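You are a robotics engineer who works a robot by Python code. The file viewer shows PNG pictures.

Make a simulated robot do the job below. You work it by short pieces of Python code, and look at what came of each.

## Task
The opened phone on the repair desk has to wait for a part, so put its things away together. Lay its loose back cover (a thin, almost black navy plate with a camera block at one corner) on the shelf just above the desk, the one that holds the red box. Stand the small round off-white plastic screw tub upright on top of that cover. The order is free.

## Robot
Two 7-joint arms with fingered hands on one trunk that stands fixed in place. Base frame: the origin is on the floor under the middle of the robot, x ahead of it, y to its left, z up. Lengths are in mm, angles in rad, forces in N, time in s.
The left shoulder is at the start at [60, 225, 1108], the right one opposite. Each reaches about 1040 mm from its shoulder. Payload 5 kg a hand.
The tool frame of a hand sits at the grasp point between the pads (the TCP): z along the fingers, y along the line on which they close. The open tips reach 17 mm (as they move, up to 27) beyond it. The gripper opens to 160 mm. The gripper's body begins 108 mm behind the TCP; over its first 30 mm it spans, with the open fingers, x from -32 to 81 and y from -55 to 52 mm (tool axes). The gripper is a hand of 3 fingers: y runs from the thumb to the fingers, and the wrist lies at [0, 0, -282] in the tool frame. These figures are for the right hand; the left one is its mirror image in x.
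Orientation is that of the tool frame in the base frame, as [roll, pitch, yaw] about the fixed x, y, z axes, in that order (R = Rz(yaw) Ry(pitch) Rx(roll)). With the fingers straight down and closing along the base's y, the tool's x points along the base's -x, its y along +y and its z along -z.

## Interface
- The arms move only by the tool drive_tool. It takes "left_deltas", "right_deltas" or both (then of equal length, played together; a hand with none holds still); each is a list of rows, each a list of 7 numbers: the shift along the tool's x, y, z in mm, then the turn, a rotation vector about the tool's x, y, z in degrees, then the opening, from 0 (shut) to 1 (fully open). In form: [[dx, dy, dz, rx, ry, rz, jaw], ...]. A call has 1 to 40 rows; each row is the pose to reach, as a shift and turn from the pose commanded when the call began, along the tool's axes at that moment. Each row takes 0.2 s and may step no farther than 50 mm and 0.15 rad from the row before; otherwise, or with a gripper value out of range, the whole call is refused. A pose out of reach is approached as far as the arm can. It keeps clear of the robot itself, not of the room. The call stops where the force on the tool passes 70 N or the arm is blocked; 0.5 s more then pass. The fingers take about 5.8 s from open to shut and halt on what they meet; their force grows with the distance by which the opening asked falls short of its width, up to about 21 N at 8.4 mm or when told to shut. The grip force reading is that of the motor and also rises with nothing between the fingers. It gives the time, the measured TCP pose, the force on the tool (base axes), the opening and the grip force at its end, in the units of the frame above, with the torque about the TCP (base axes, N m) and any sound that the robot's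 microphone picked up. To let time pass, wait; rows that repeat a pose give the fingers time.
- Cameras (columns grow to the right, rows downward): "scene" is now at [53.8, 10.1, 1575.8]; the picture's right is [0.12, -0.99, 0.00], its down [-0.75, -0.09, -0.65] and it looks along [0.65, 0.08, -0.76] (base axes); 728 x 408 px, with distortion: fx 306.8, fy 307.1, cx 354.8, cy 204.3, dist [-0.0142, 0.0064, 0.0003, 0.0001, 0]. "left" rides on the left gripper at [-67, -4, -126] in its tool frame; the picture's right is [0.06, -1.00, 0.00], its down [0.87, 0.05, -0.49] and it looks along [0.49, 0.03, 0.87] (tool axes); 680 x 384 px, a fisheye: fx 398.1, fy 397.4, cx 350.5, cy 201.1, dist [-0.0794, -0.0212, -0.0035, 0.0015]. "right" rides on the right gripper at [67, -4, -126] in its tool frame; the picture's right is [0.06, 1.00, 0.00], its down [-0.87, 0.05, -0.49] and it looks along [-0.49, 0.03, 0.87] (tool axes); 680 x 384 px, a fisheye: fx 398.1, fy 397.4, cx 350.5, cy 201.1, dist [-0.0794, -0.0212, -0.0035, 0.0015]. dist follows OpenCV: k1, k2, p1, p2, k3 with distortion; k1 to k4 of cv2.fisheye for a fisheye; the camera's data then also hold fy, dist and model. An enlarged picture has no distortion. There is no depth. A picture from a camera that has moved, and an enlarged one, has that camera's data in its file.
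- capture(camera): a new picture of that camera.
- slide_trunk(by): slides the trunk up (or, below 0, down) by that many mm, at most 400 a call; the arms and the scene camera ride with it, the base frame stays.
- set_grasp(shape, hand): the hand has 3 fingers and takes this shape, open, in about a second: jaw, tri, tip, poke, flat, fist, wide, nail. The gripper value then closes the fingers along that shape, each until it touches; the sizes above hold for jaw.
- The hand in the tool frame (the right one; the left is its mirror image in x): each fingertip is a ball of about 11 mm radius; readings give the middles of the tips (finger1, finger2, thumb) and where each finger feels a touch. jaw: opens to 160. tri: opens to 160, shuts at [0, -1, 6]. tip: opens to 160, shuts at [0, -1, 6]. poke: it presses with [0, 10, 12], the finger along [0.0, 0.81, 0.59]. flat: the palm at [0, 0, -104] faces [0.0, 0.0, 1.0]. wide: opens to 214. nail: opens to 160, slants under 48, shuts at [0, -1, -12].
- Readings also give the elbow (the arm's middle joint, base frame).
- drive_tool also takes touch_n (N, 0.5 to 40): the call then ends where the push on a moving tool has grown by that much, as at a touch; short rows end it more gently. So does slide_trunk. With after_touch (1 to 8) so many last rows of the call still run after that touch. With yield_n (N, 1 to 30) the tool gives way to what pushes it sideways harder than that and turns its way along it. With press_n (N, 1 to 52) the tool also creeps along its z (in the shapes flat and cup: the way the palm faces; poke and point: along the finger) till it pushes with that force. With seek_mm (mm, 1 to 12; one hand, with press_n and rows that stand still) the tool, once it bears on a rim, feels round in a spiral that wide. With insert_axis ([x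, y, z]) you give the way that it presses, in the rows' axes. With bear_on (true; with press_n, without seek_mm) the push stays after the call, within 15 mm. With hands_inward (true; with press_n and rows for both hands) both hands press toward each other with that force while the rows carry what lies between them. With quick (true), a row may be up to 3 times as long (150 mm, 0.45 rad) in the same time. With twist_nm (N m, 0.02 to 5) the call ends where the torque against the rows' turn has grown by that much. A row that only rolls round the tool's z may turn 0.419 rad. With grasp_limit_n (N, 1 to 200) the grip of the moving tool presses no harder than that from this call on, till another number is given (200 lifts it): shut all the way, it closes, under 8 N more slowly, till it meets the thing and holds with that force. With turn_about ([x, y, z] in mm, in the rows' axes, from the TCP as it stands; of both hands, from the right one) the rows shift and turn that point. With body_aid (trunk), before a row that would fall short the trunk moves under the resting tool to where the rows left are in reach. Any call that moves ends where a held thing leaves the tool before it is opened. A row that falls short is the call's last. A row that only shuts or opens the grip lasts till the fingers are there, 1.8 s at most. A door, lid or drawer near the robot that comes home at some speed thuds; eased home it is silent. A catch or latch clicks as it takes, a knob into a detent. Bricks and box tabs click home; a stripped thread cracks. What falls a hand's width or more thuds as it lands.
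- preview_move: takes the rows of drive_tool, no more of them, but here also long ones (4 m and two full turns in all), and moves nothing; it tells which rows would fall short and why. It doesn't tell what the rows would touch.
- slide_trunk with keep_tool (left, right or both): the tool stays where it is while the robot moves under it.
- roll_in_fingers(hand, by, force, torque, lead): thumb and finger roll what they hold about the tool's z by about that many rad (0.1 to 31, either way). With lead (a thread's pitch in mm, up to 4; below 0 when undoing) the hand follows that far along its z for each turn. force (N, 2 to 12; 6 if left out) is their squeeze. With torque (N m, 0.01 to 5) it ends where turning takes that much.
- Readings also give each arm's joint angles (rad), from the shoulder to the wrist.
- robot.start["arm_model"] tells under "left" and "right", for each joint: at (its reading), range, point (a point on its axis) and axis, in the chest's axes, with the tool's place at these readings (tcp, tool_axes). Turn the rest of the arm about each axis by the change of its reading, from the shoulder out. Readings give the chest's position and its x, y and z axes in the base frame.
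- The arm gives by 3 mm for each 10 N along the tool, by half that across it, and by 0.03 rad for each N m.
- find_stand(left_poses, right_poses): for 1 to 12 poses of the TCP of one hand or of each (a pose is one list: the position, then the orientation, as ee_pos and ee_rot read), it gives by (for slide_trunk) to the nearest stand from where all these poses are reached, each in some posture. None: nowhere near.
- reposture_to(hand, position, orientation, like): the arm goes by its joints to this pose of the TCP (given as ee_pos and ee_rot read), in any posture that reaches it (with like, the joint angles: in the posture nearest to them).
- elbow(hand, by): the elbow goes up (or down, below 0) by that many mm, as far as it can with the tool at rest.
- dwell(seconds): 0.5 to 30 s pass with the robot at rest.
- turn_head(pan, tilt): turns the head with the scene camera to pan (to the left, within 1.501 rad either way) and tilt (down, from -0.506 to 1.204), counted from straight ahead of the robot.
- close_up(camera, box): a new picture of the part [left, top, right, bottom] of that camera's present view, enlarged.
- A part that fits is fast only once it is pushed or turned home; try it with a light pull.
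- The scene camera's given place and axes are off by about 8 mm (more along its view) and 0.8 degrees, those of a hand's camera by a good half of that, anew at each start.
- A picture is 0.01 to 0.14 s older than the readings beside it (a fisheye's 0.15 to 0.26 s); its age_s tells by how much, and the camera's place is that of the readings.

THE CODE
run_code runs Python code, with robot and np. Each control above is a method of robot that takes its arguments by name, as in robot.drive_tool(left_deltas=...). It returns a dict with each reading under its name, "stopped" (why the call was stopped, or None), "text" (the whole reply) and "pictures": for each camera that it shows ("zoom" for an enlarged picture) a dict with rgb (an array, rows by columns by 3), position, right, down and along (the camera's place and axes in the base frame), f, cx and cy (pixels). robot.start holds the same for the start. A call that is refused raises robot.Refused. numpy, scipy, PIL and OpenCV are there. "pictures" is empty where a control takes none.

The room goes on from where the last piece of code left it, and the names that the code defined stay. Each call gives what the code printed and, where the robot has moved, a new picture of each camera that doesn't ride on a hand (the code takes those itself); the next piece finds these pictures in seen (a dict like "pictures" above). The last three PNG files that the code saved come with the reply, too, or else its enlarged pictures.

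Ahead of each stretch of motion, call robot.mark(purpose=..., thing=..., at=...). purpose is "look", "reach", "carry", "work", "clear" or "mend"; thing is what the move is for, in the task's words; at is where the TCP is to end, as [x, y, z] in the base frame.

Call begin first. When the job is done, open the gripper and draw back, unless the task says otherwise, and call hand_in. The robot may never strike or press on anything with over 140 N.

Request:
begin()

```text
The code runs in /workdir/runs/start0.
t: 0.0
left_ee_pos: [490.1, 566.1, 1192.1]
left_ee_rot: [-3.141, 0.0, -3.142]
left_wrist_force: [0.0, 0.4, 0.1]
left_moment: [-0.01, 0.02, 0.01]
left_grip_width: 160.2
left_finger_force: 0.0
left_shape: jaw
left_fingertips: [[-14.7, 91.3, 5.6], [16.0, 91.4, 6.2], [0.0, -92.6, 4.6]]
left_joint angles: [0.332, 0.223, -0.122, 1.237, -0.873, 1.85, 0.525]
left_elbow: [178.2, 399.6, 1451.6]
right_ee_pos: [529.9, 48.4, 1205.2]
right_ee_rot: [3.141, -0.001, 3.141]
right_wrist_force: [-0.6, 0.6, -0.2]
right_moment: [0.0, 0.01, -0.05]
right_grip_width: 159.7
right_finger_force: 0.1
right_shape: jaw
right_fingertips: [[14.8, 89.6, 7.3], [-15.5, 89.1, 6.5], [-0.1, -92.8, 4.3]]
right_joint angles: [-0.56, 0.6, 0.22, 1.23, -0.993, 1.916, -1.386]
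right_elbow: [273.9, -194.8, 1449.1]
trunk travel left (down, up): [-496.0, 94.0]
chest position: [0.5, -0.6, 1108.6]
chest axes: [[1.0, 0.0, -0.0001], [0.0, 1.0, -0.0001], [0.0001, 0.0001, 1.0]]
head pan, tilt: [0.117, 0.864]
at 0 s; pictures: scene
```

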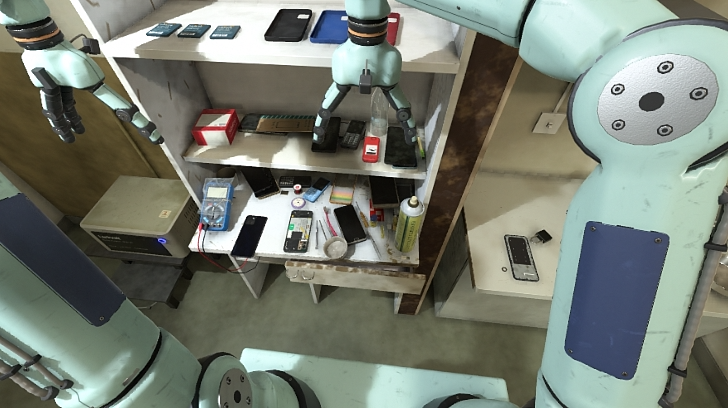

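```python
from PIL import Image
import json
print(robot.start.keys())
print(robot.start['text'])
print(robot.start['arm_model'])
def sv(p,name,scale=1):
    im=Image.fromarray(p['rgb'])
    if scale!=1: im=im.resize((int(im.width*scale),int(im.height*scale)),Image.LANCZOS)
    im.save(name)
def info(p):
    print({k:(np.round(v,4).tolist() if not isinstance(v,(str,type(None))) else v) for k,v in p.items() if k!='rgb'}, p['rgb'].shape)
S0=robot.capture(camera='scene')['pictures']['scene']; info(S0)
Z1=robot.close_up(camera='scene',box=[180,160,440,306])['pictures']['zoom']; info(Z1); sv(Z1,'z1.png')
Z2=robot.close_up(camera='scene',box=[180,70,440,216])['pictures']['zoom']; info(Z2); sv(Z2,'z2.png')
```

```text
dict_keys(['stopped', 'text', 't', 'left_ee_pos', 'left_ee_rot', 'left_wrist_force', 'left_moment', 'left_grip_width', 'left_finger_force', 'left_shape', 'left_fingertips', 'left_joint angles', 'left_elbow', 'right_ee_pos', 'right_ee_rot', 'right_wrist_force', 'right_moment', 'right_grip_width', 'right_finger_force', 'right_shape', 'right_fingertips', 'right_joint angles', 'right_elbow', 'trunk travel left (down, up)', 'chest position', 'chest axes', 'head pan, tilt', 'pictures', 'arm_model'])
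t: 0.0
left_ee_pos: [490.1, 566.1, 1192.1]
left_ee_rot: [-3.141, 0.0, -3.142]
left_wrist_force: [0.0, 0.4, 0.1]
left_moment: [-0.01, 0.02, 0.01]
left_grip_width: 160.2
left_finger_force: 0.0
left_shape: jaw
left_fingertips: [[-14.7, 91.3, 5.6], [16.0, 91.4, 6.2], [0.0, -92.6, 4.6]]
left_joint angles: [0.332, 0.223, -0.122, 1.237, -0.873, 1.85, 0.525]
left_elbow: [178.2, 399.6, 1451.6]
right_ee_pos: [529.9, 48.4, 1205.2]
right_ee_rot: [3.141, -0.001, 3.141]
right_wrist_force: [-0.6, 0.6, -0.2]
right_moment: [0.0, 0.01, -0.05]
right_grip_width: 159.7
right_finger_force: 0.1
right_shape: jaw
right_fingertips: [[14.8, 89.6, 7.3], [-15.5, 89.1, 6.5], [-0.1, -92.8, 4.3]]
right_joint angles: [-0.56, 0.6, 0.22, 1.23, -0.993, 1.916, -1.386]
right_elbow: [273.9, -194.8, 1449.1]
trunk travel left (down, up): [-496.0, 94.0]
chest position: [0.5, -0.6, 1108.6]
chest axes: [[1.0, 0.0, -0.0001], [0.0, 1.0, -0.0001], [0.0001, 0.0001, 1.0]]
head pan, tilt: [0.117, 0.864]
{'left': {'at': [0.33144, 0.22305, -0.1227, 1.23779, -0.87336, 1.85022, 0.52569], 'range': [[-2.25147, 2.25147], [-1.46608, 2.05949], [-2.56563, 2.56563], [0.03491, 2.56563], [-2.86234, 2.86234], [-2.86234, 2.86234], [-3.00197, 3.00197]], 'point': [[59.9, 166.1, -160.3], [59.9, 224.7, 0.1], [85.1, 273.1, 107.5], [177.9, 398.9, 344.4], [275.8, 459.5, 376.9], [491.0, 565.9, 366.5], [491.0, 565.9, 296.5]], 'axis': [[-0.0001, 0.3428, 0.9394], [-0.3254, 0.8883, -0.3241], [-0.2091, -0.4019, -0.8915], [-0.4358, 0.8544, -0.283], [-0.8957, -0.4427, 0.0429], [-0.7492, 0.4344, 0.5001], [-0.0003, -0.0003, 1.0]], 'slides': [False, False, False, False, False, False, False], 'tcp': [491.1, 566.0, 84.8], 'tool_axes': [[-1.0, 0.0001, -0.0003], [0.0001, 1.0, 0.0003], [0.0003, 0.0003, -1.0]]}, 'right': {'at': [-0.55955, 0.60004, 0.22009, 1.22958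, -0.99362, 1.91637, -1.38562], 'range': [[-2.25147, 2.25147], [-1.46608, 2.05949], [-2.56563, 2.56563], [0.03491, 2.56563], [-2.86234, 2.86234], [-2.86234, 2.86234], [-3.00197, 3.00197]], 'point': [[59.9, -166.4, -160.4], [59.9, -225.0, 0.1], [117.6, -225.2, 105.9], [274.1, -195.9, 340.8], [362.8, -124.5, 377.5], [529.6, 48.5, 378.4], [529.6, 48.5, 308.4]], 'axis': [[0.0001, 0.343, -0.9393], [-0.5309, 0.796, 0.2907], [0.4785, -0.0016, 0.8781], [-0.6708, 0.6447, 0.3666], [0.6941, 0.7198, 0.0041], [-0.1594, 0.8513, -0.4999], [0.0, 0.0004, -1.0]], 'slides': [False, False, False, False, False, False, False], 'tcp': [529.6, 48.6, 96.7], 'tool_axes': [[-1.0, 0.0002, 0.0], [0.0002, 1.0, 0.0004], [0.0, 0.0004, -1.0]]}}
{'position': [53.8, 10.1, 1575.8], 'right': [0.1174, -0.9931, 0.0001], 'down': [-0.7548, -0.0894, -0.6499], 'along': [0.6454, 0.0762, -0.7601], 'f': 306.8, 'cx': 354.8, 'cy': 204.3, 'fy': 307.1, 'dist': [-0.0142, 0.0064, 0.0003, 0.0001, 0.0], 'model': 'radial', 'age_s': 0.034} (408, 728, 3)
{'position': [53.8, 10.1, 1575.8], 'right': [0.1174, -0.9931, 0.0001], 'down': [-0.7548, -0.0894, -0.6499], 'along': [0.6454, 0.0762, -0.7601], 'f': 855.4, 'cx': 489.9, 'cy': 124.0, 'age_s': 0.034} (409, 728, 3)
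{'position': [53.8, 10.1, 1575.8], 'right': [0.1174, -0.9931, 0.0001], 'down': [-0.7548, -0.0894, -0.6499], 'along': [0.6454, 0.0762, -0.7601], 'f': 854.4, 'cx': 489.7, 'cy': 376.0, 'age_s': 0.034} (409, 728, 3)
at 0 s; pictures: z1.png, z2.png
```

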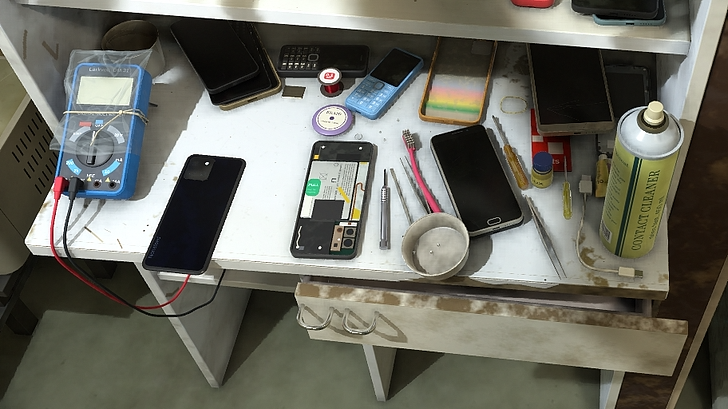

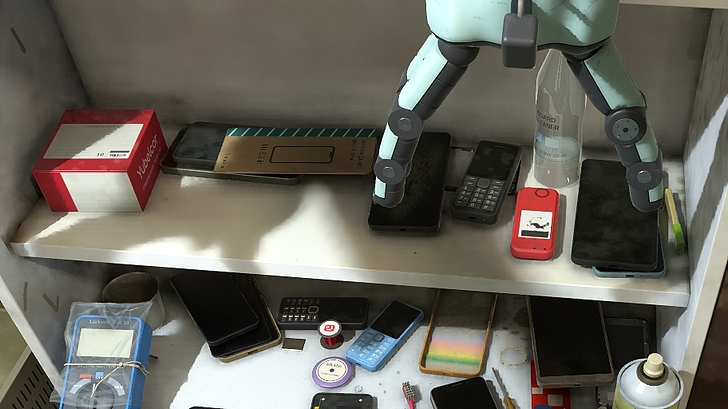

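```python
L0=robot.capture(camera='left')['pictures']['left']; info(L0); sv(L0,'l0.png',2)
R0=robot.capture(camera='right')['pictures']['right']; info(R0); sv(R0,'r0.png',2)
sv(S0,'s0.png',2)
```

```text
{'position': [556.8, 561.3, 1319.0], 'right': [-0.0635, -0.998, -0.0011], 'down': [-0.8698, 0.0549, 0.4904], 'along': [-0.4893, 0.0321, -0.8715], 'f': 398.1, 'cx': 350.5, 'cy': 201.1, 'fy': 397.4, 'dist': [-0.0794, -0.0212, -0.0035, 0.0015], 'model': 'fisheye', 'age_s': 0.167} (384, 680, 3)
{'position': [463.5, 43.2, 1331.2], 'right': [-0.0626, 0.9981, 0.0015], 'down': [0.8687, 0.0538, 0.4922], 'along': [0.4912, 0.0321, -0.8704], 'f': 398.1, 'cx': 350.5, 'cy': 201.1, 'fy': 397.4, 'dist': [-0.0794, -0.0212, -0.0035, 0.0015], 'model': 'fisheye', 'age_s': 0.161} (384, 680, 3)
at 0 s; pictures: l0.png, r0.png, s0.png
```

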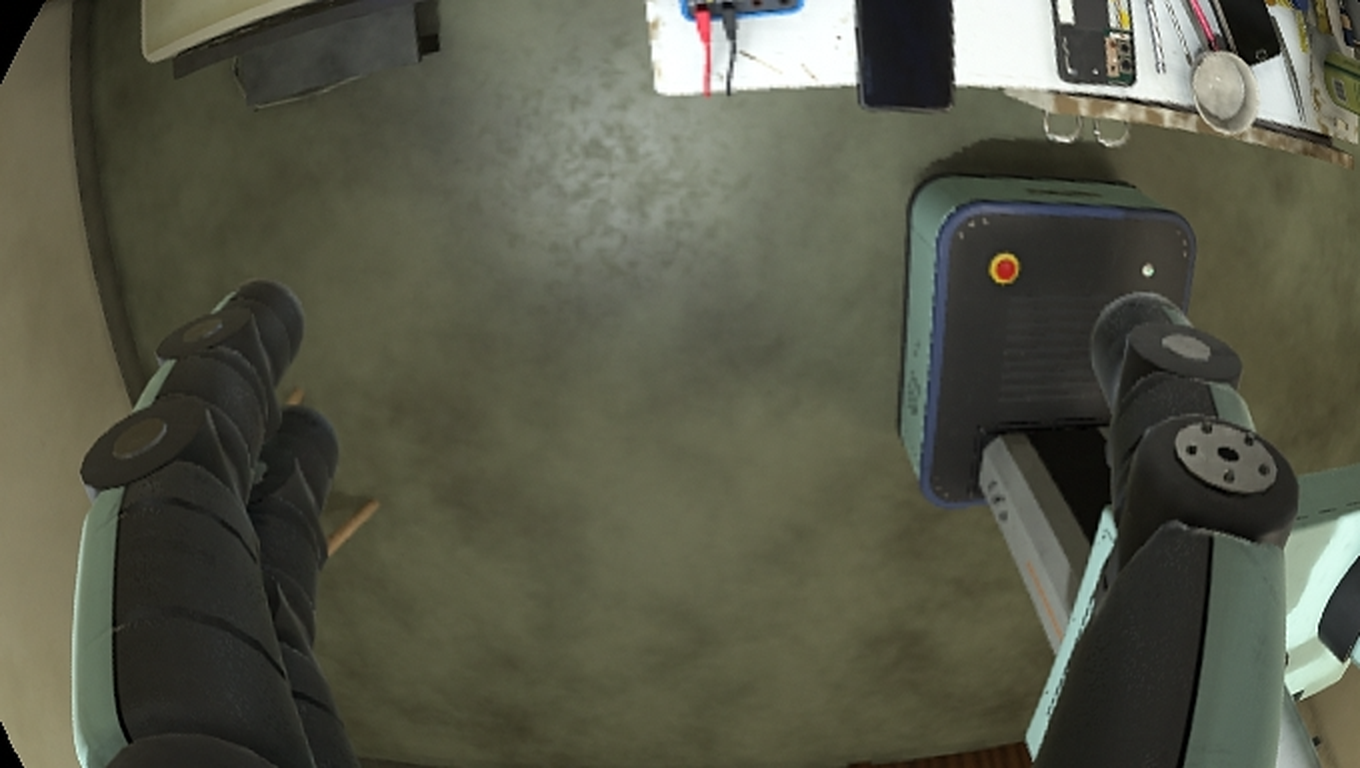

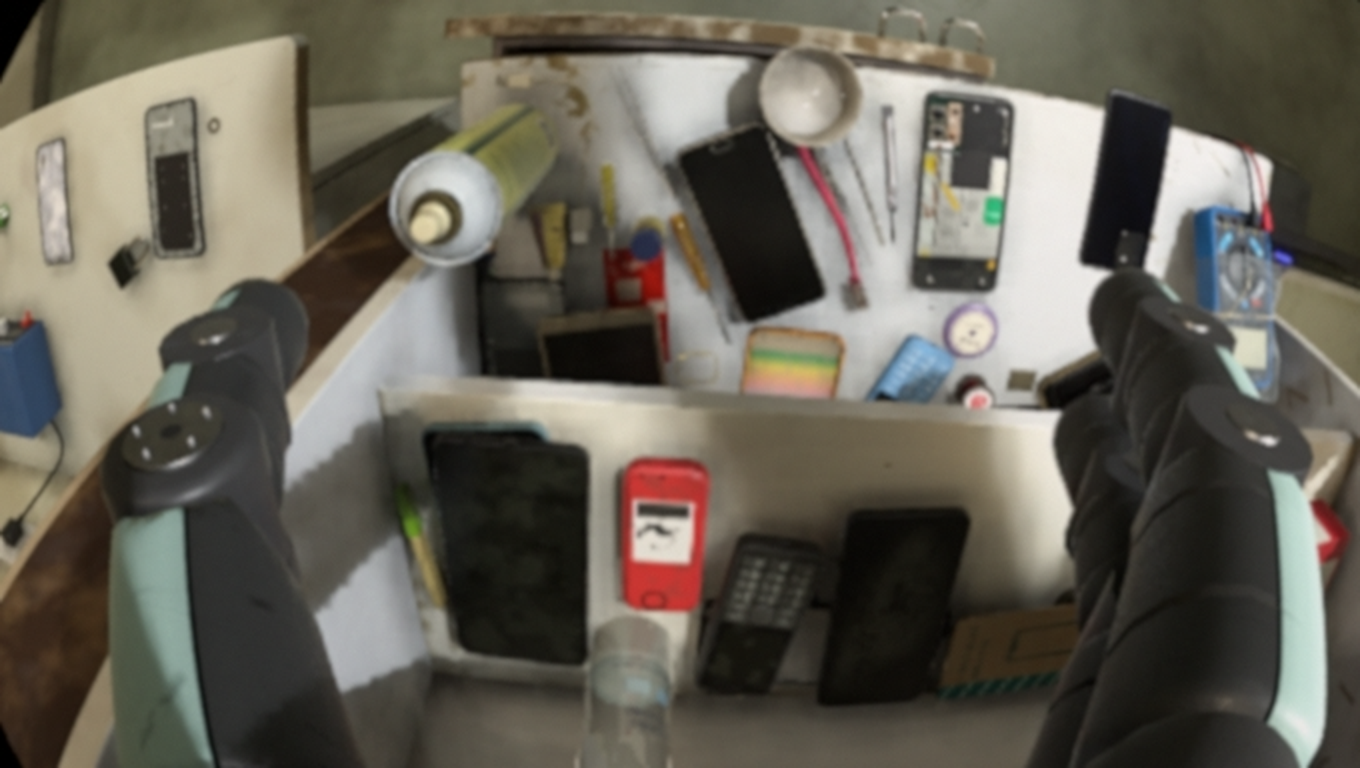

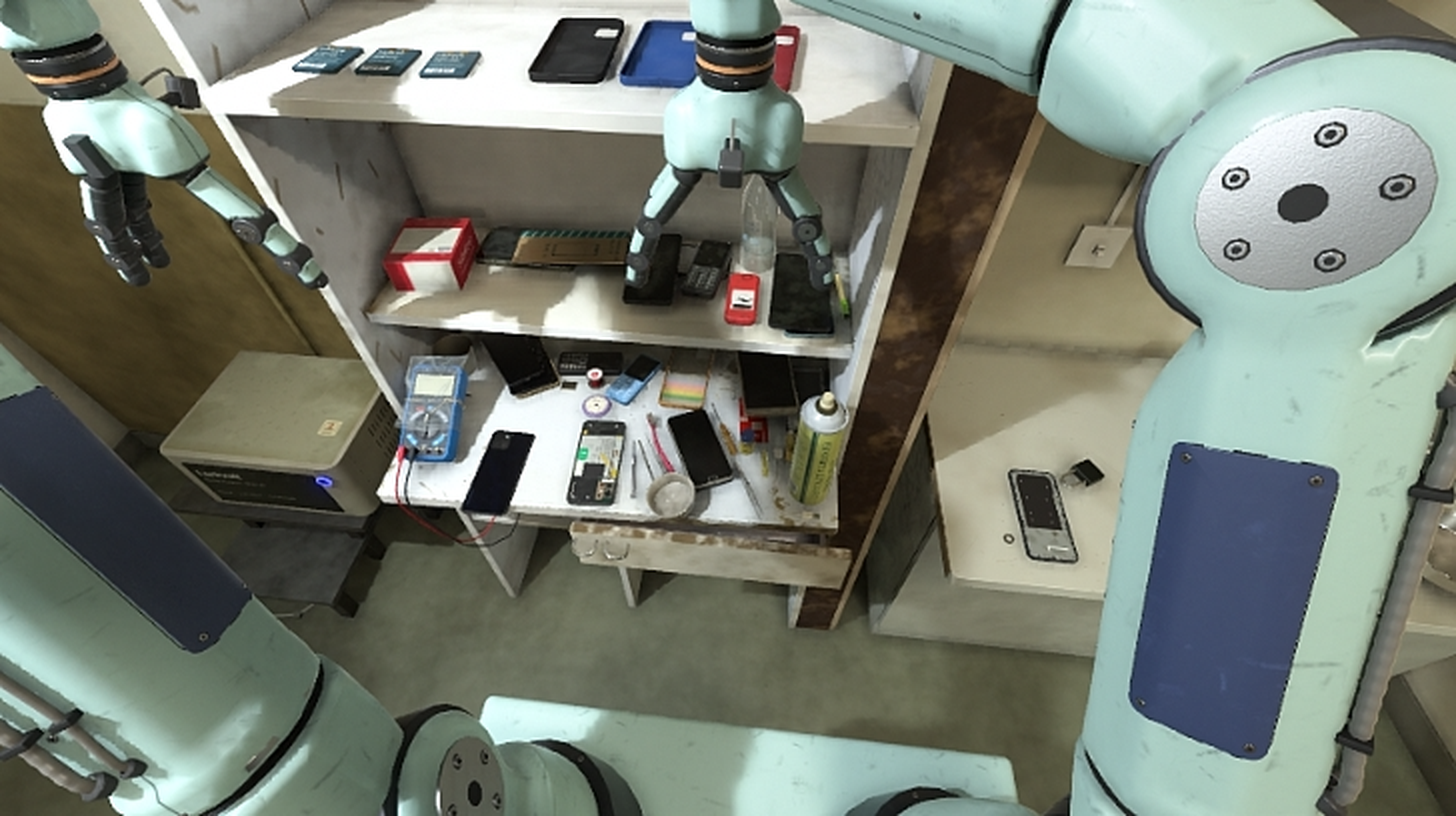

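```python
Zc=robot.close_up(camera='scene',box=[195,203,305,265])['pictures']['zoom']; info(Zc); sv(Zc,'zc.png',2)
Zcl=robot.close_up(camera='left',box=[380,0,520,79])['pictures']['zoom']; info(Zcl); sv(Zcl,'zcl.png',2)
Zcr=robot.close_up(camera='right',box=[450,25,660,143])['pictures']['zoom']; info(Zcr); sv(Zcr,'zcr.png',2)
```

```text
{'position': [53.8, 10.1, 1575.8], 'right': [0.1174, -0.9931, 0.0001], 'down': [-0.7548, -0.0894, -0.6499], 'along': [0.6454, 0.0762, -0.7601], 'f': 2017.6, 'cx': 1055.2, 'cy': 8.7, 'age_s': 0.034} (409, 728, 3)
{'position': [556.8, 561.3, 1319.0], 'right': [-0.0635, -0.998, -0.0011], 'down': [-0.8698, 0.0549, 0.4904], 'along': [-0.4893, 0.0321, -0.8715], 'f': 1493.7, 'cx': -115.6, 'cy': 1052.2, 'age_s': 0.167} (680, 680, 3)
{'position': [463.5, 43.2, 1331.2], 'right': [-0.0626, 0.9981, 0.0015], 'down': [0.8687, 0.0538, 0.4922], 'along': [0.4912, 0.0321, -0.8704], 'f': 628.4, 'cx': -163.0, 'cy': 627.6, 'age_s': 0.161} (680, 680, 3)
at 0 s; pictures: zc.png, zcl.png, zcr.png
```

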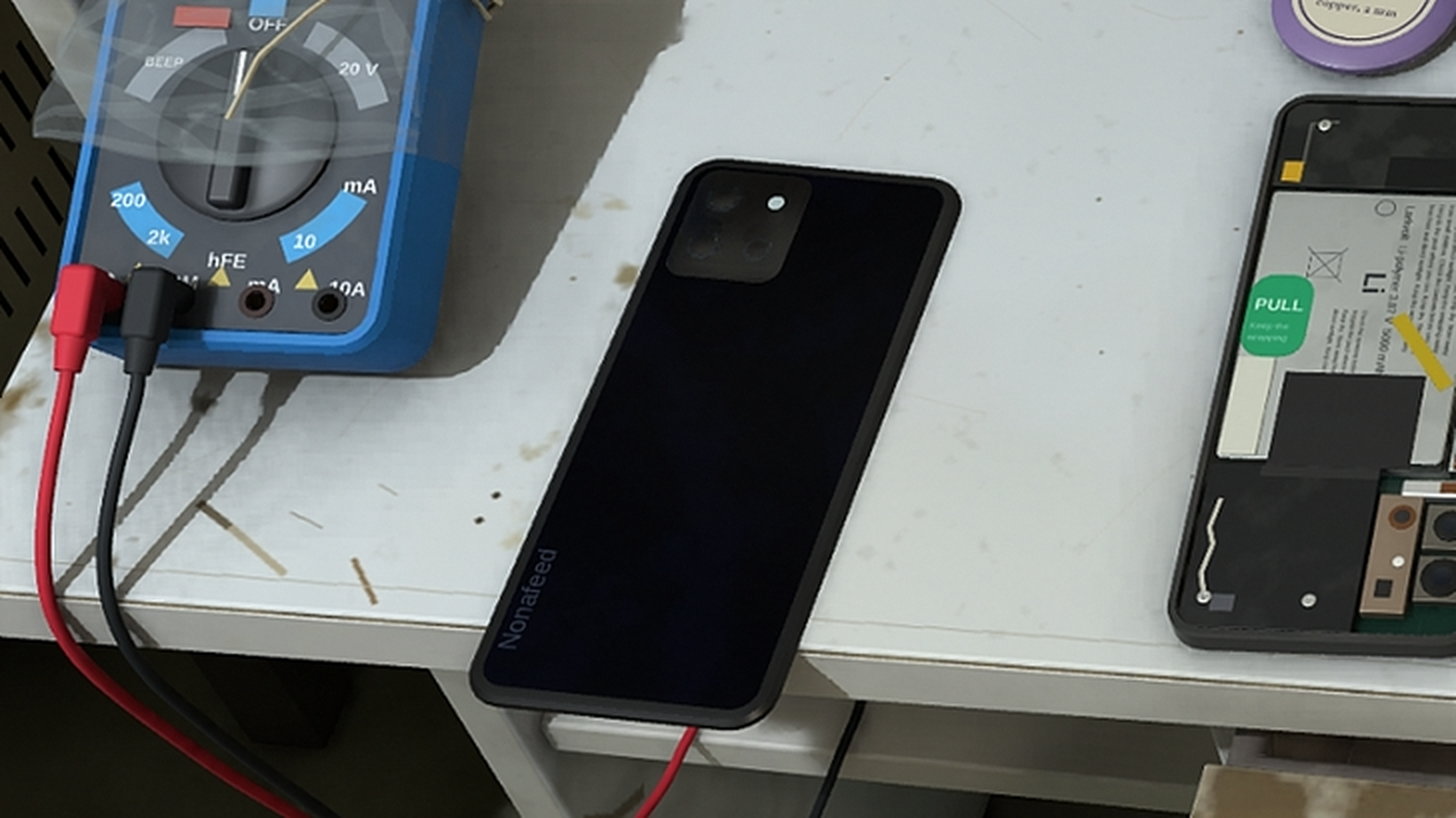

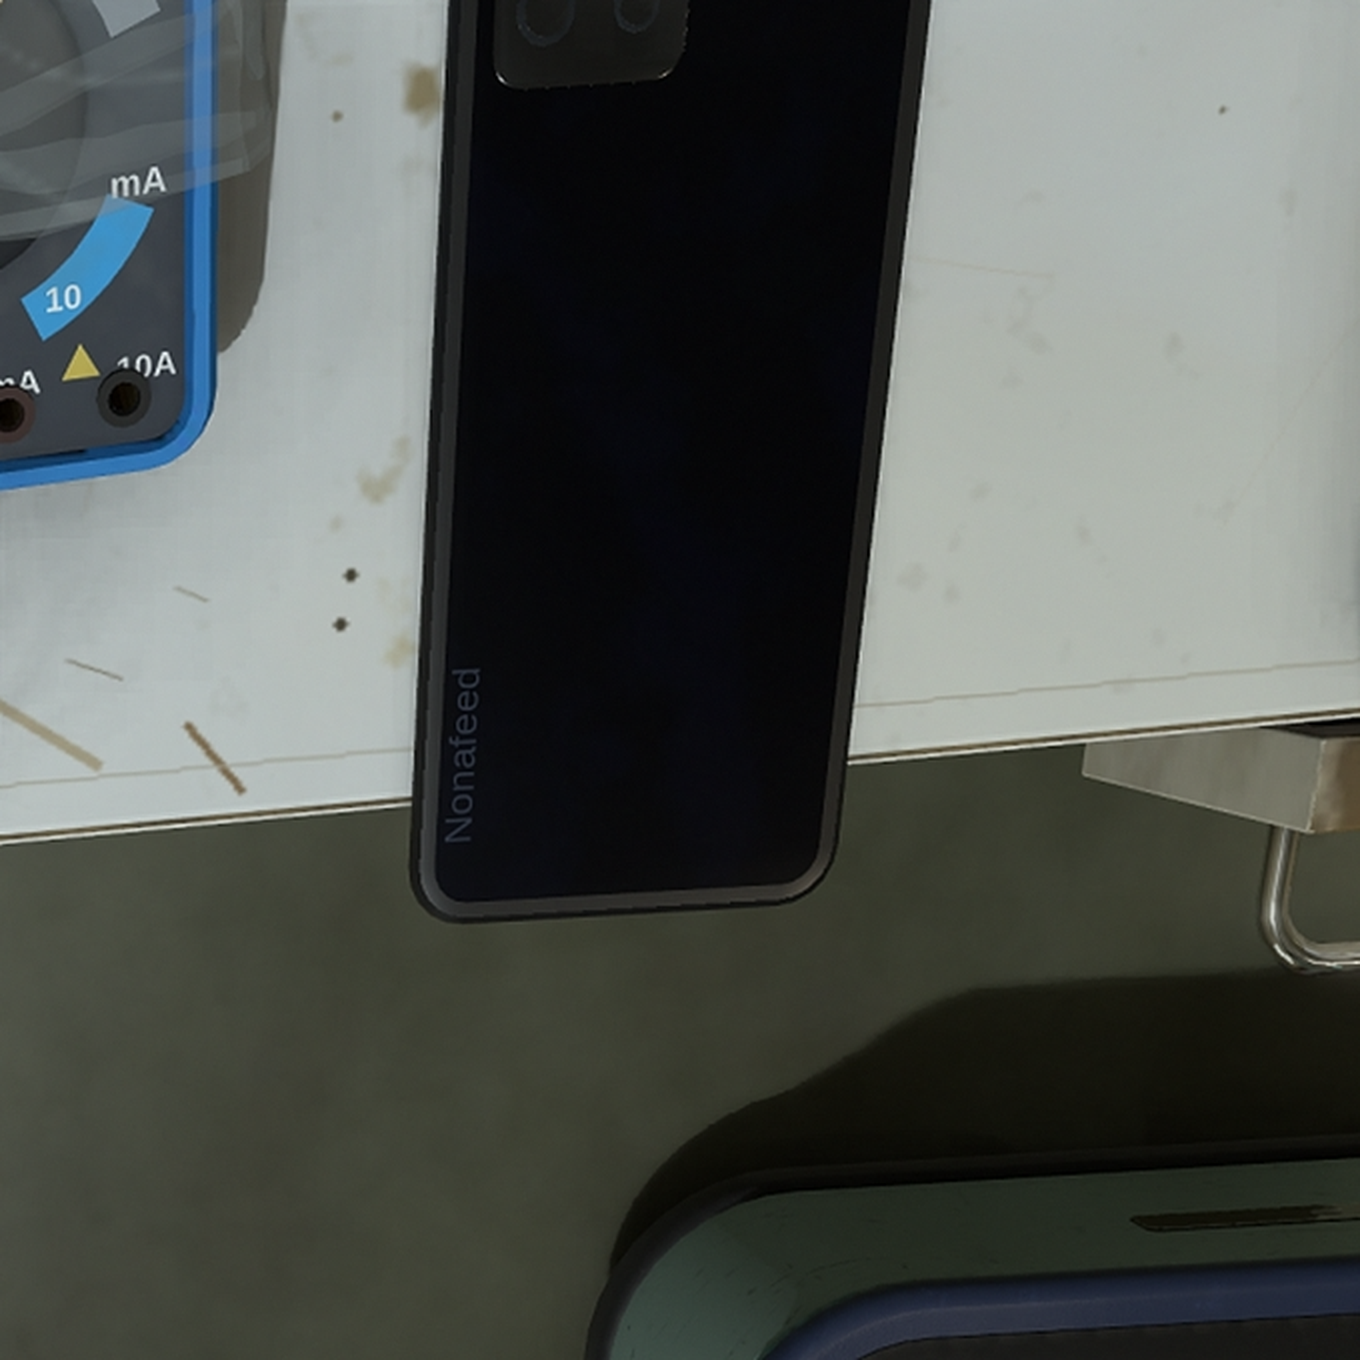

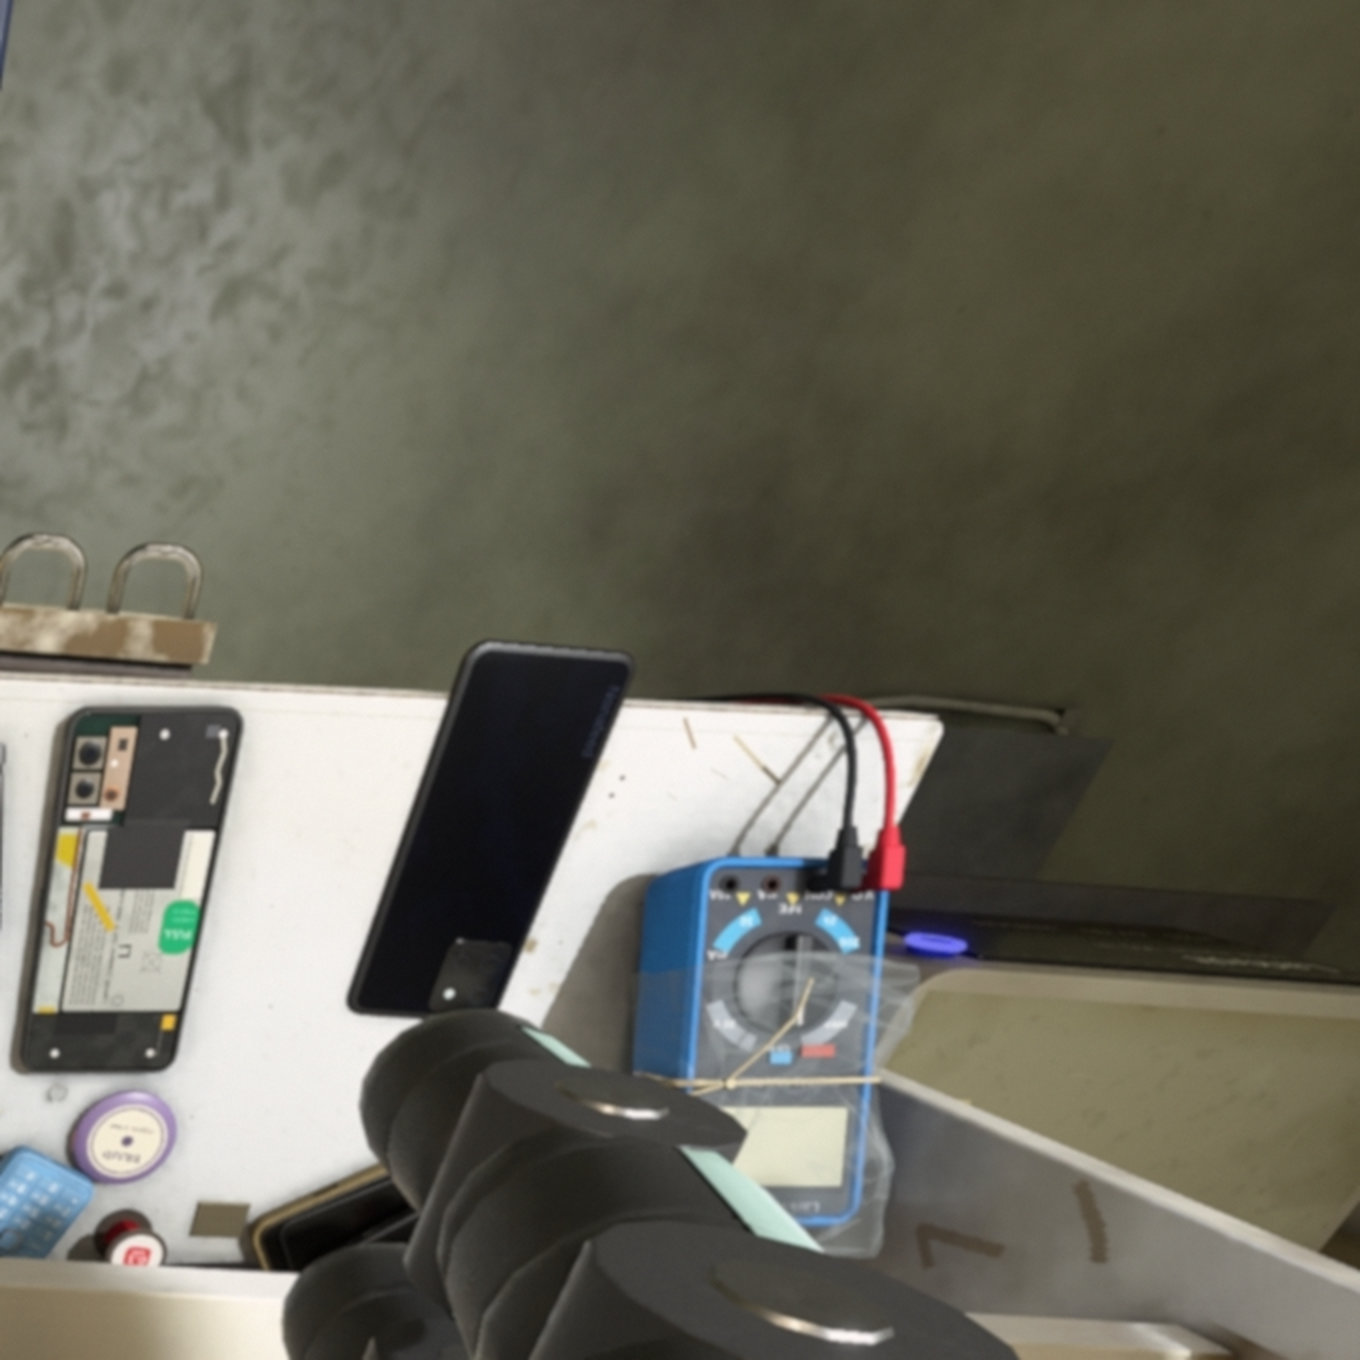

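```python
import cv2
from scipy.spatial.transform import Rotation as Rot, Slerp
from scipy.optimize import least_squares
np.set_printoptions(precision=2,suppress=True,linewidth=160)
def camR(p): return np.array([p['right'],p['down'],p['along']],float).T
def nrm(p,u,v,s=1):
    u=(u+.5)/s-.5; v=(v+.5)/s-.5
    K=np.array([[p['f'],0,p['cx']],[0,p.get('fy',p['f']),p['cy']],[0,0,1]],float)
    pt=np.array([[[u,v]]],float)
    if p.get('model')=='fisheye': x,y=cv2.fisheye.undistortPoints(pt,K,np.array(p['dist'],float))[0,0]
    elif 'dist' in p and p['dist'] is not None: x,y=cv2.undistortPoints(pt,K,np.array(p['dist'],float))[0,0]
    else: x,y=(u-p['cx'])/p['f'],(v-p['cy'])/p['f']
    d=np.array([x,y,1.]); return d/np.linalg.norm(d)
def ray(p,u,v,s=1):
    return np.array(p['position'],float), camR(p)@nrm(p,u,v,s)
def tri(rays):
    A=np.zeros((3,3));b=np.zeros(3)
    for o,d in rays:
        d=d/np.linalg.norm(d);M=np.eye(3)-np.outer(d,d);A+=M;b+=M@o
    X=np.linalg.solve(A,b)
    return X,np.array([np.linalg.norm(np.cross(X-o,d/np.linalg.norm(d))) for o,d in rays])
def onz(r,z):
    o,d=r; return o+d*(z-o[2])/d[2]
def onx(r,x):
    o,d=r; return o+d*(x-o[0])/d[0]
F={'dotA':[(Zc,496,495),(Zcl,350,575),(Zcr,612,795)],
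'dotB':[(Zc,479,520),(Zcl,340,624),(Zcr,622,778)],
's1':[(Zc,375,603),(Zcl,242,792),(Zcr,686,719)],
's2':[(Zc,354,559),(Zcl,188,724),(Zcr,694,748)],
'10A':[(Zc,328,304),(Zcl,123,398),(Zcr,729,884)],
'stain':[(Zc,627,273),(Zcl,421,90),(Zcr,531,946)],
'flash':[(Zc,776,202),(Zcr,449,993)],
'sc1':[(Zc,1308,600),(Zcr,165,734)],'sc2':[(Zc,1325,125),(Zcr,150,1053)],'sc3':[(Zc,1204,597),(Zcr,223,734)],
'dot':[(Zc,1099,199),(Zcl,1222,110)]}
for k,o in F.items():
    rs=[ray(p,u,v,2) for p,u,v in o]
    print(k,*tri(rs), *(tri(rs[1:]) if len(rs)==3 else []))
Zt=robot.close_up(camera='scene',box=[280,205,390,267])['pictures']['zoom']; sv(Zt,'zt.png',2)
Ztl=robot.close_up(camera='left',box=[520,0,660,85])['pictures']['zoom']; sv(Ztl,'ztl.png',2)
Ztr=robot.close_up(camera='right',box=[340,0,520,160])['pictures']['zoom']; sv(Ztr,'ztr.png',2)
```

```text
dotA [535.5  459.9  763.17] [11.22  9.78  6.68] [530.88 464.19 748.1 ] [2.7 2.7]
dotB [528.34 461.32 763.1 ] [11.13  9.83  6.66] [523.58 465.64 748.02] [2.81 2.81]
s1 [503.53 477.3  763.56] [10.8   9.87  6.28] [498.31 482.16 748.97] [2.94 2.94]
s2 [514.61 486.66 763.26] [10.84  9.71  6.69] [509.61 491.58 748.09] [2.82 2.82]
10A [563.24 501.24 796.11] [10.95  9.25  6.83] [559.41 506.02 781.57] [2.58 2.58]
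stain [602.21 451.27 763.21] [11.76  9.71  6.85] [598.98 455.05 747.94] [2.56 2.56]
flash [615.08 399.82 795.79] [5.6 5.6]
sc1 [516.04 242.31 804.84] [3.25 3.25]
sc2 [644.57 268.27 810.52] [4.75 4.75]
sc3 [514.92 265.95 803.05] [3.5 3.5]
dot [599.88 334.89 805.9 ] [22.95 22.95]
at 0 s; pictures: zt.png, ztl.png, ztr.png
```

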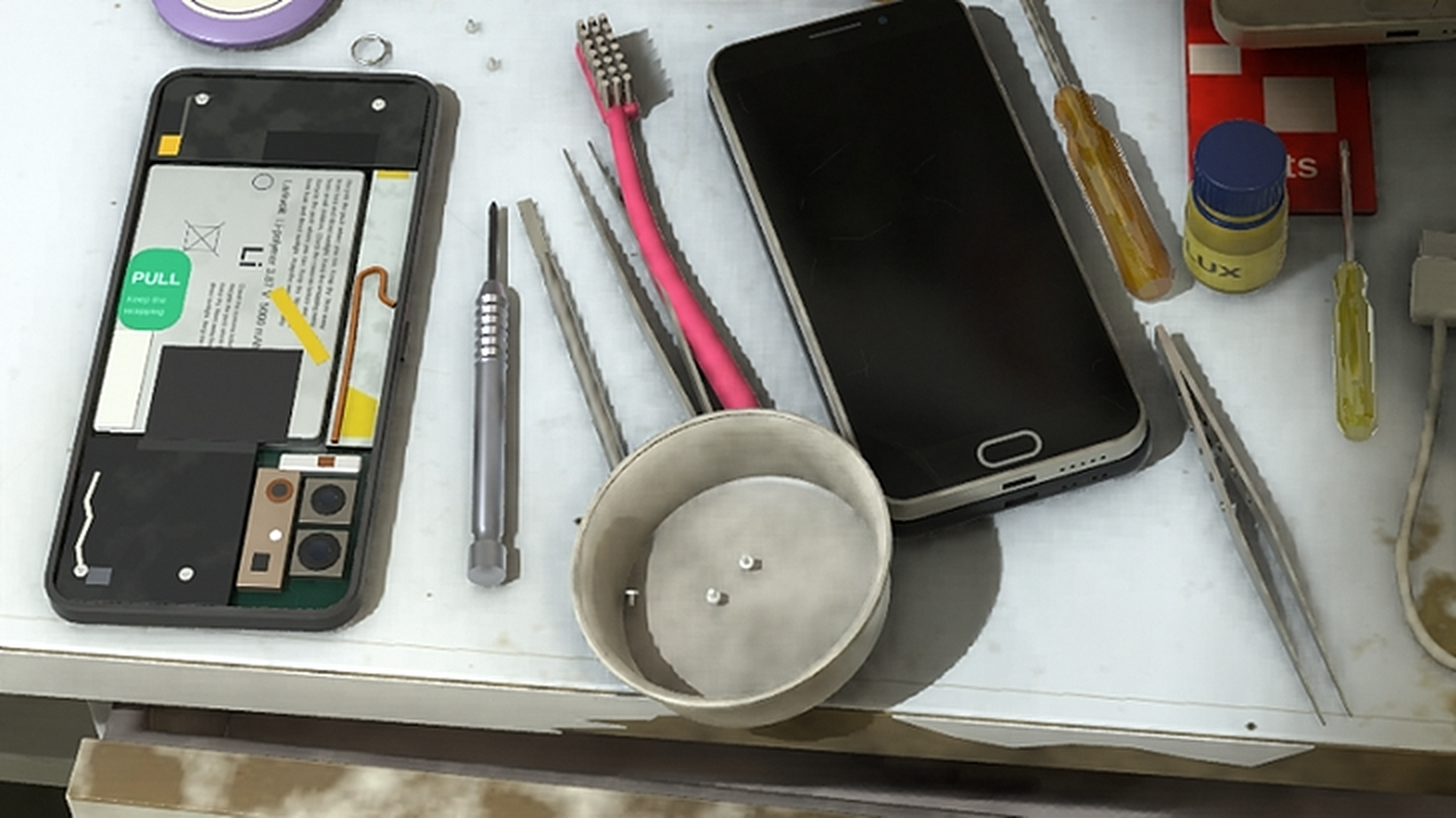

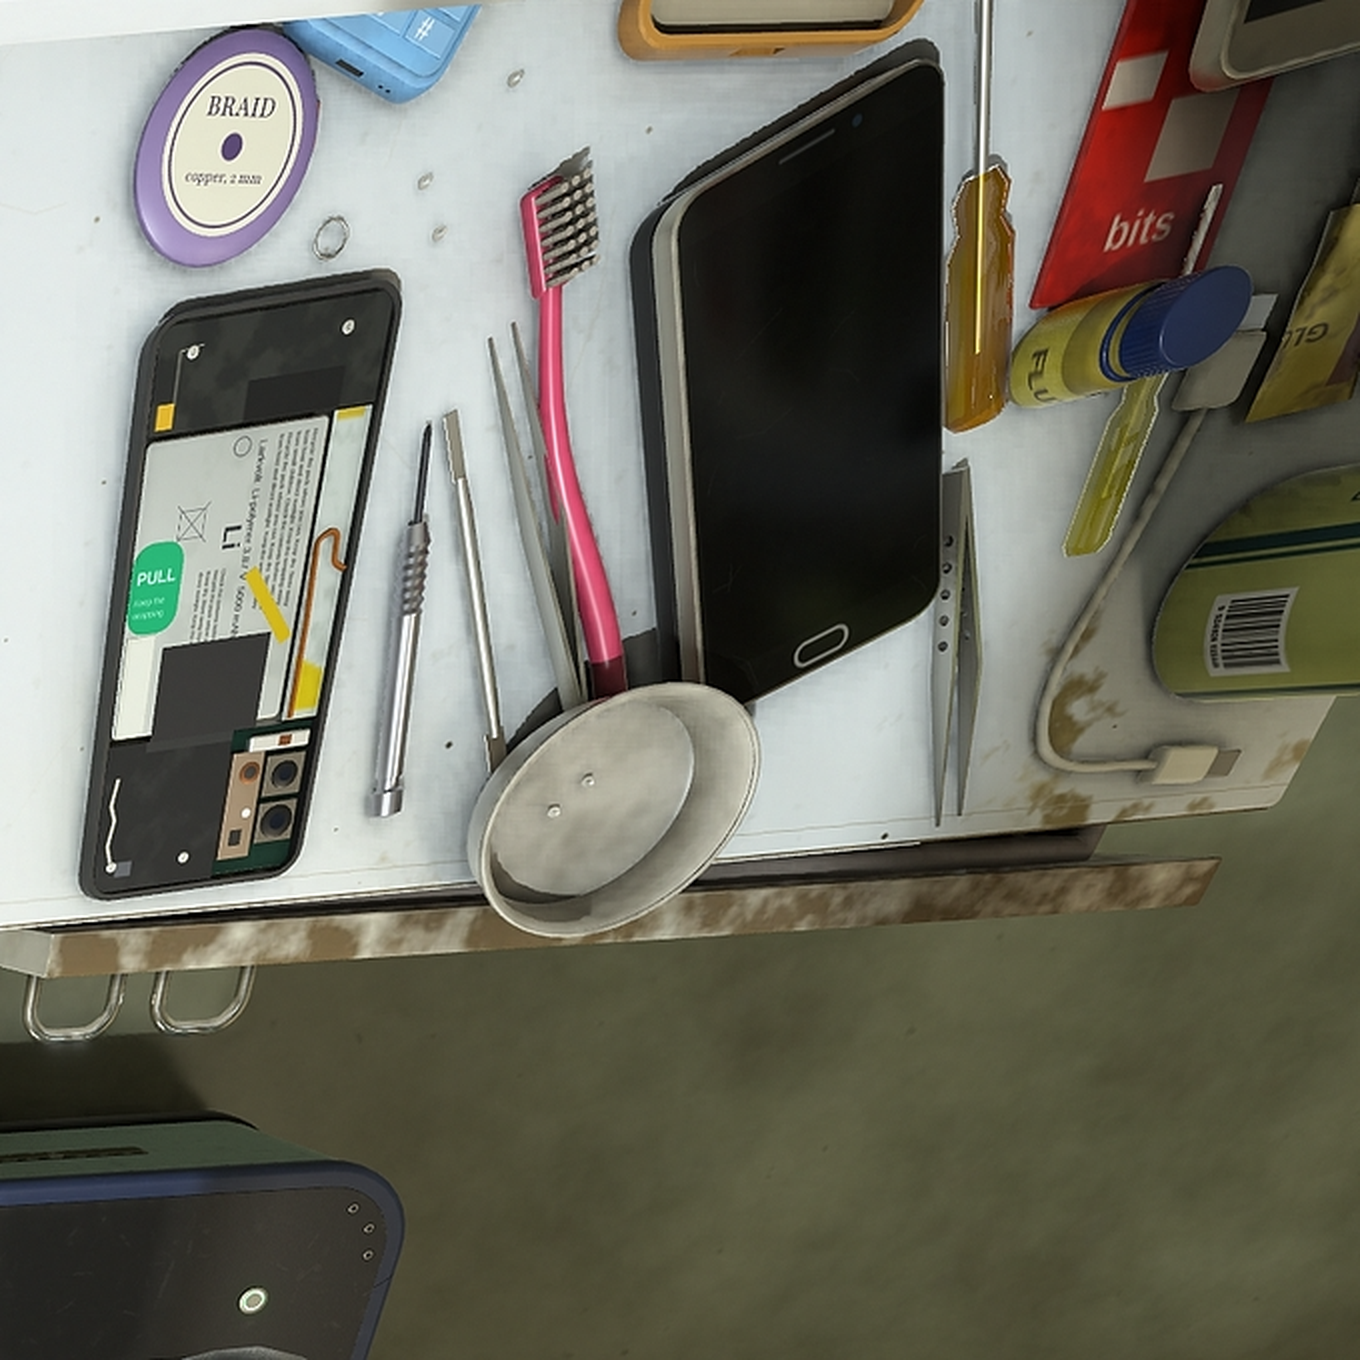

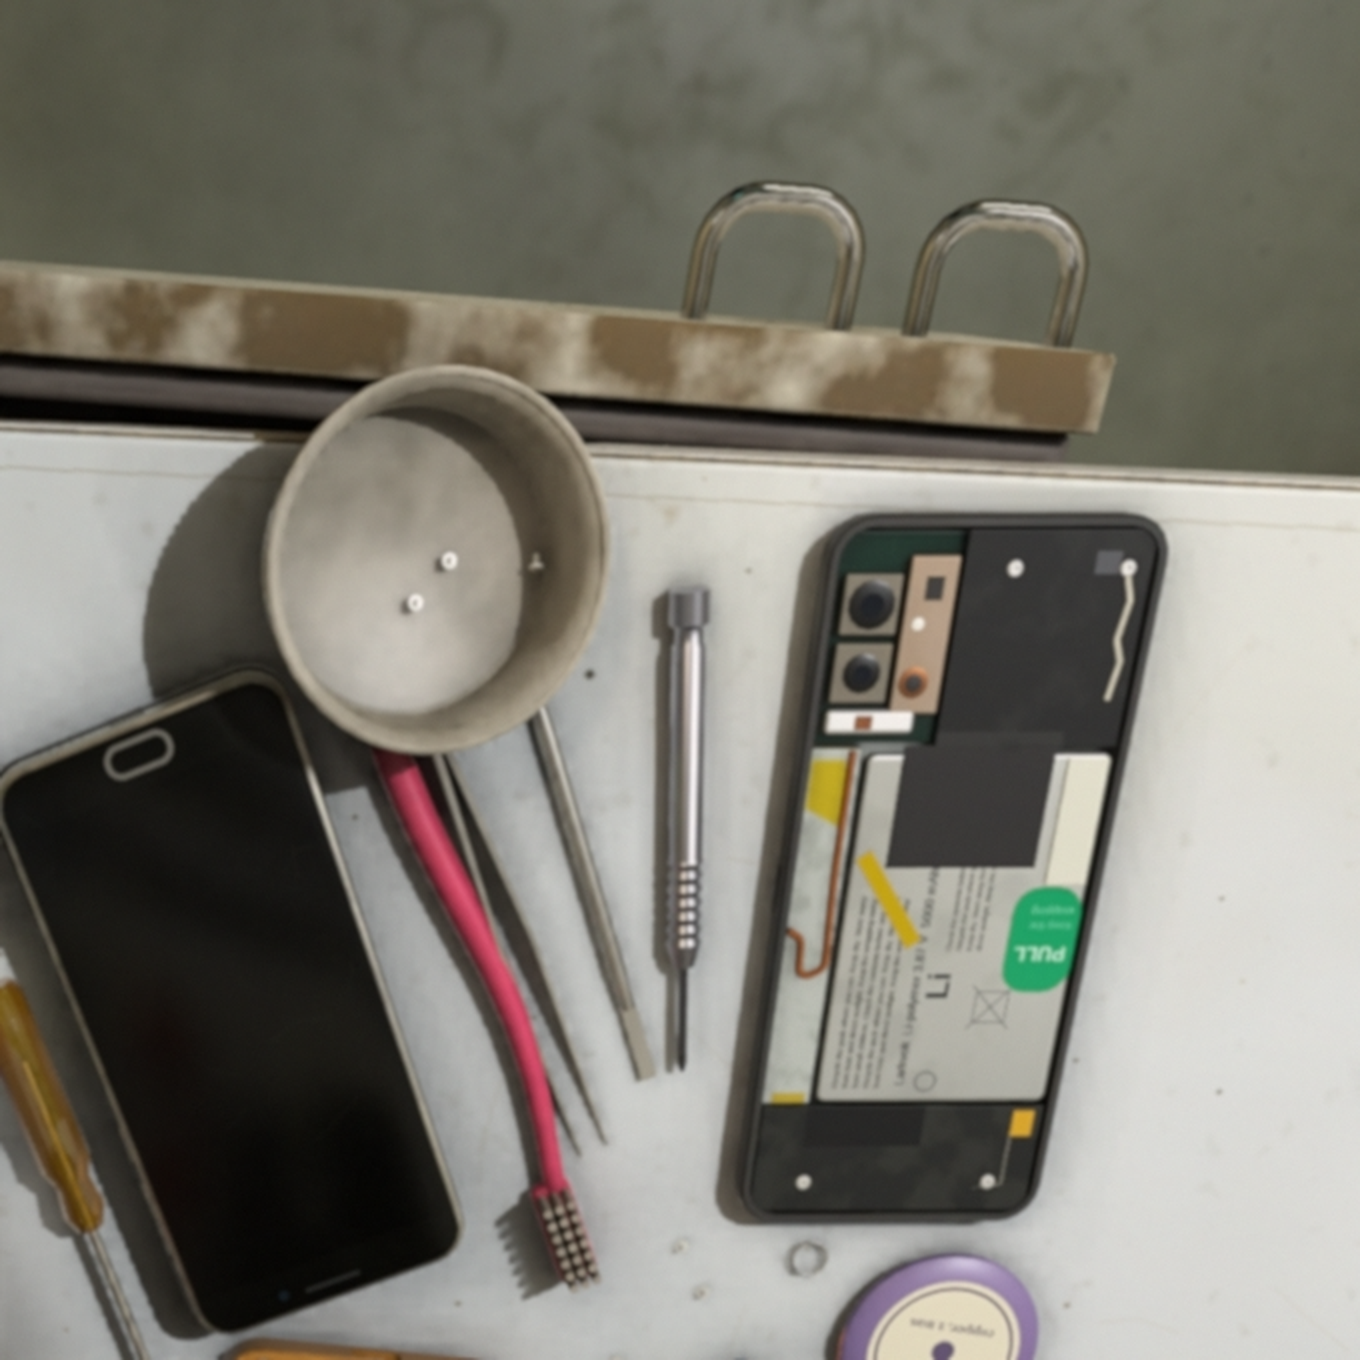

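```python
Zs1=robot.close_up(camera='scene',box=[300,108,430,181])['pictures']['zoom']; sv(Zs1,'zs1.png',2)
Zs2=robot.close_up(camera='scene',box=[175,95,325,179])['pictures']['zoom']; sv(Zs2,'zs2.png',2)
Zsr=robot.close_up(camera='right',box=[290,170,550,380])['pictures']['zoom']; sv(Zsr,'zsr.png',2)
```

```text
at 0 s; pictures: zs1.png, zs2.png, zsr.png
```

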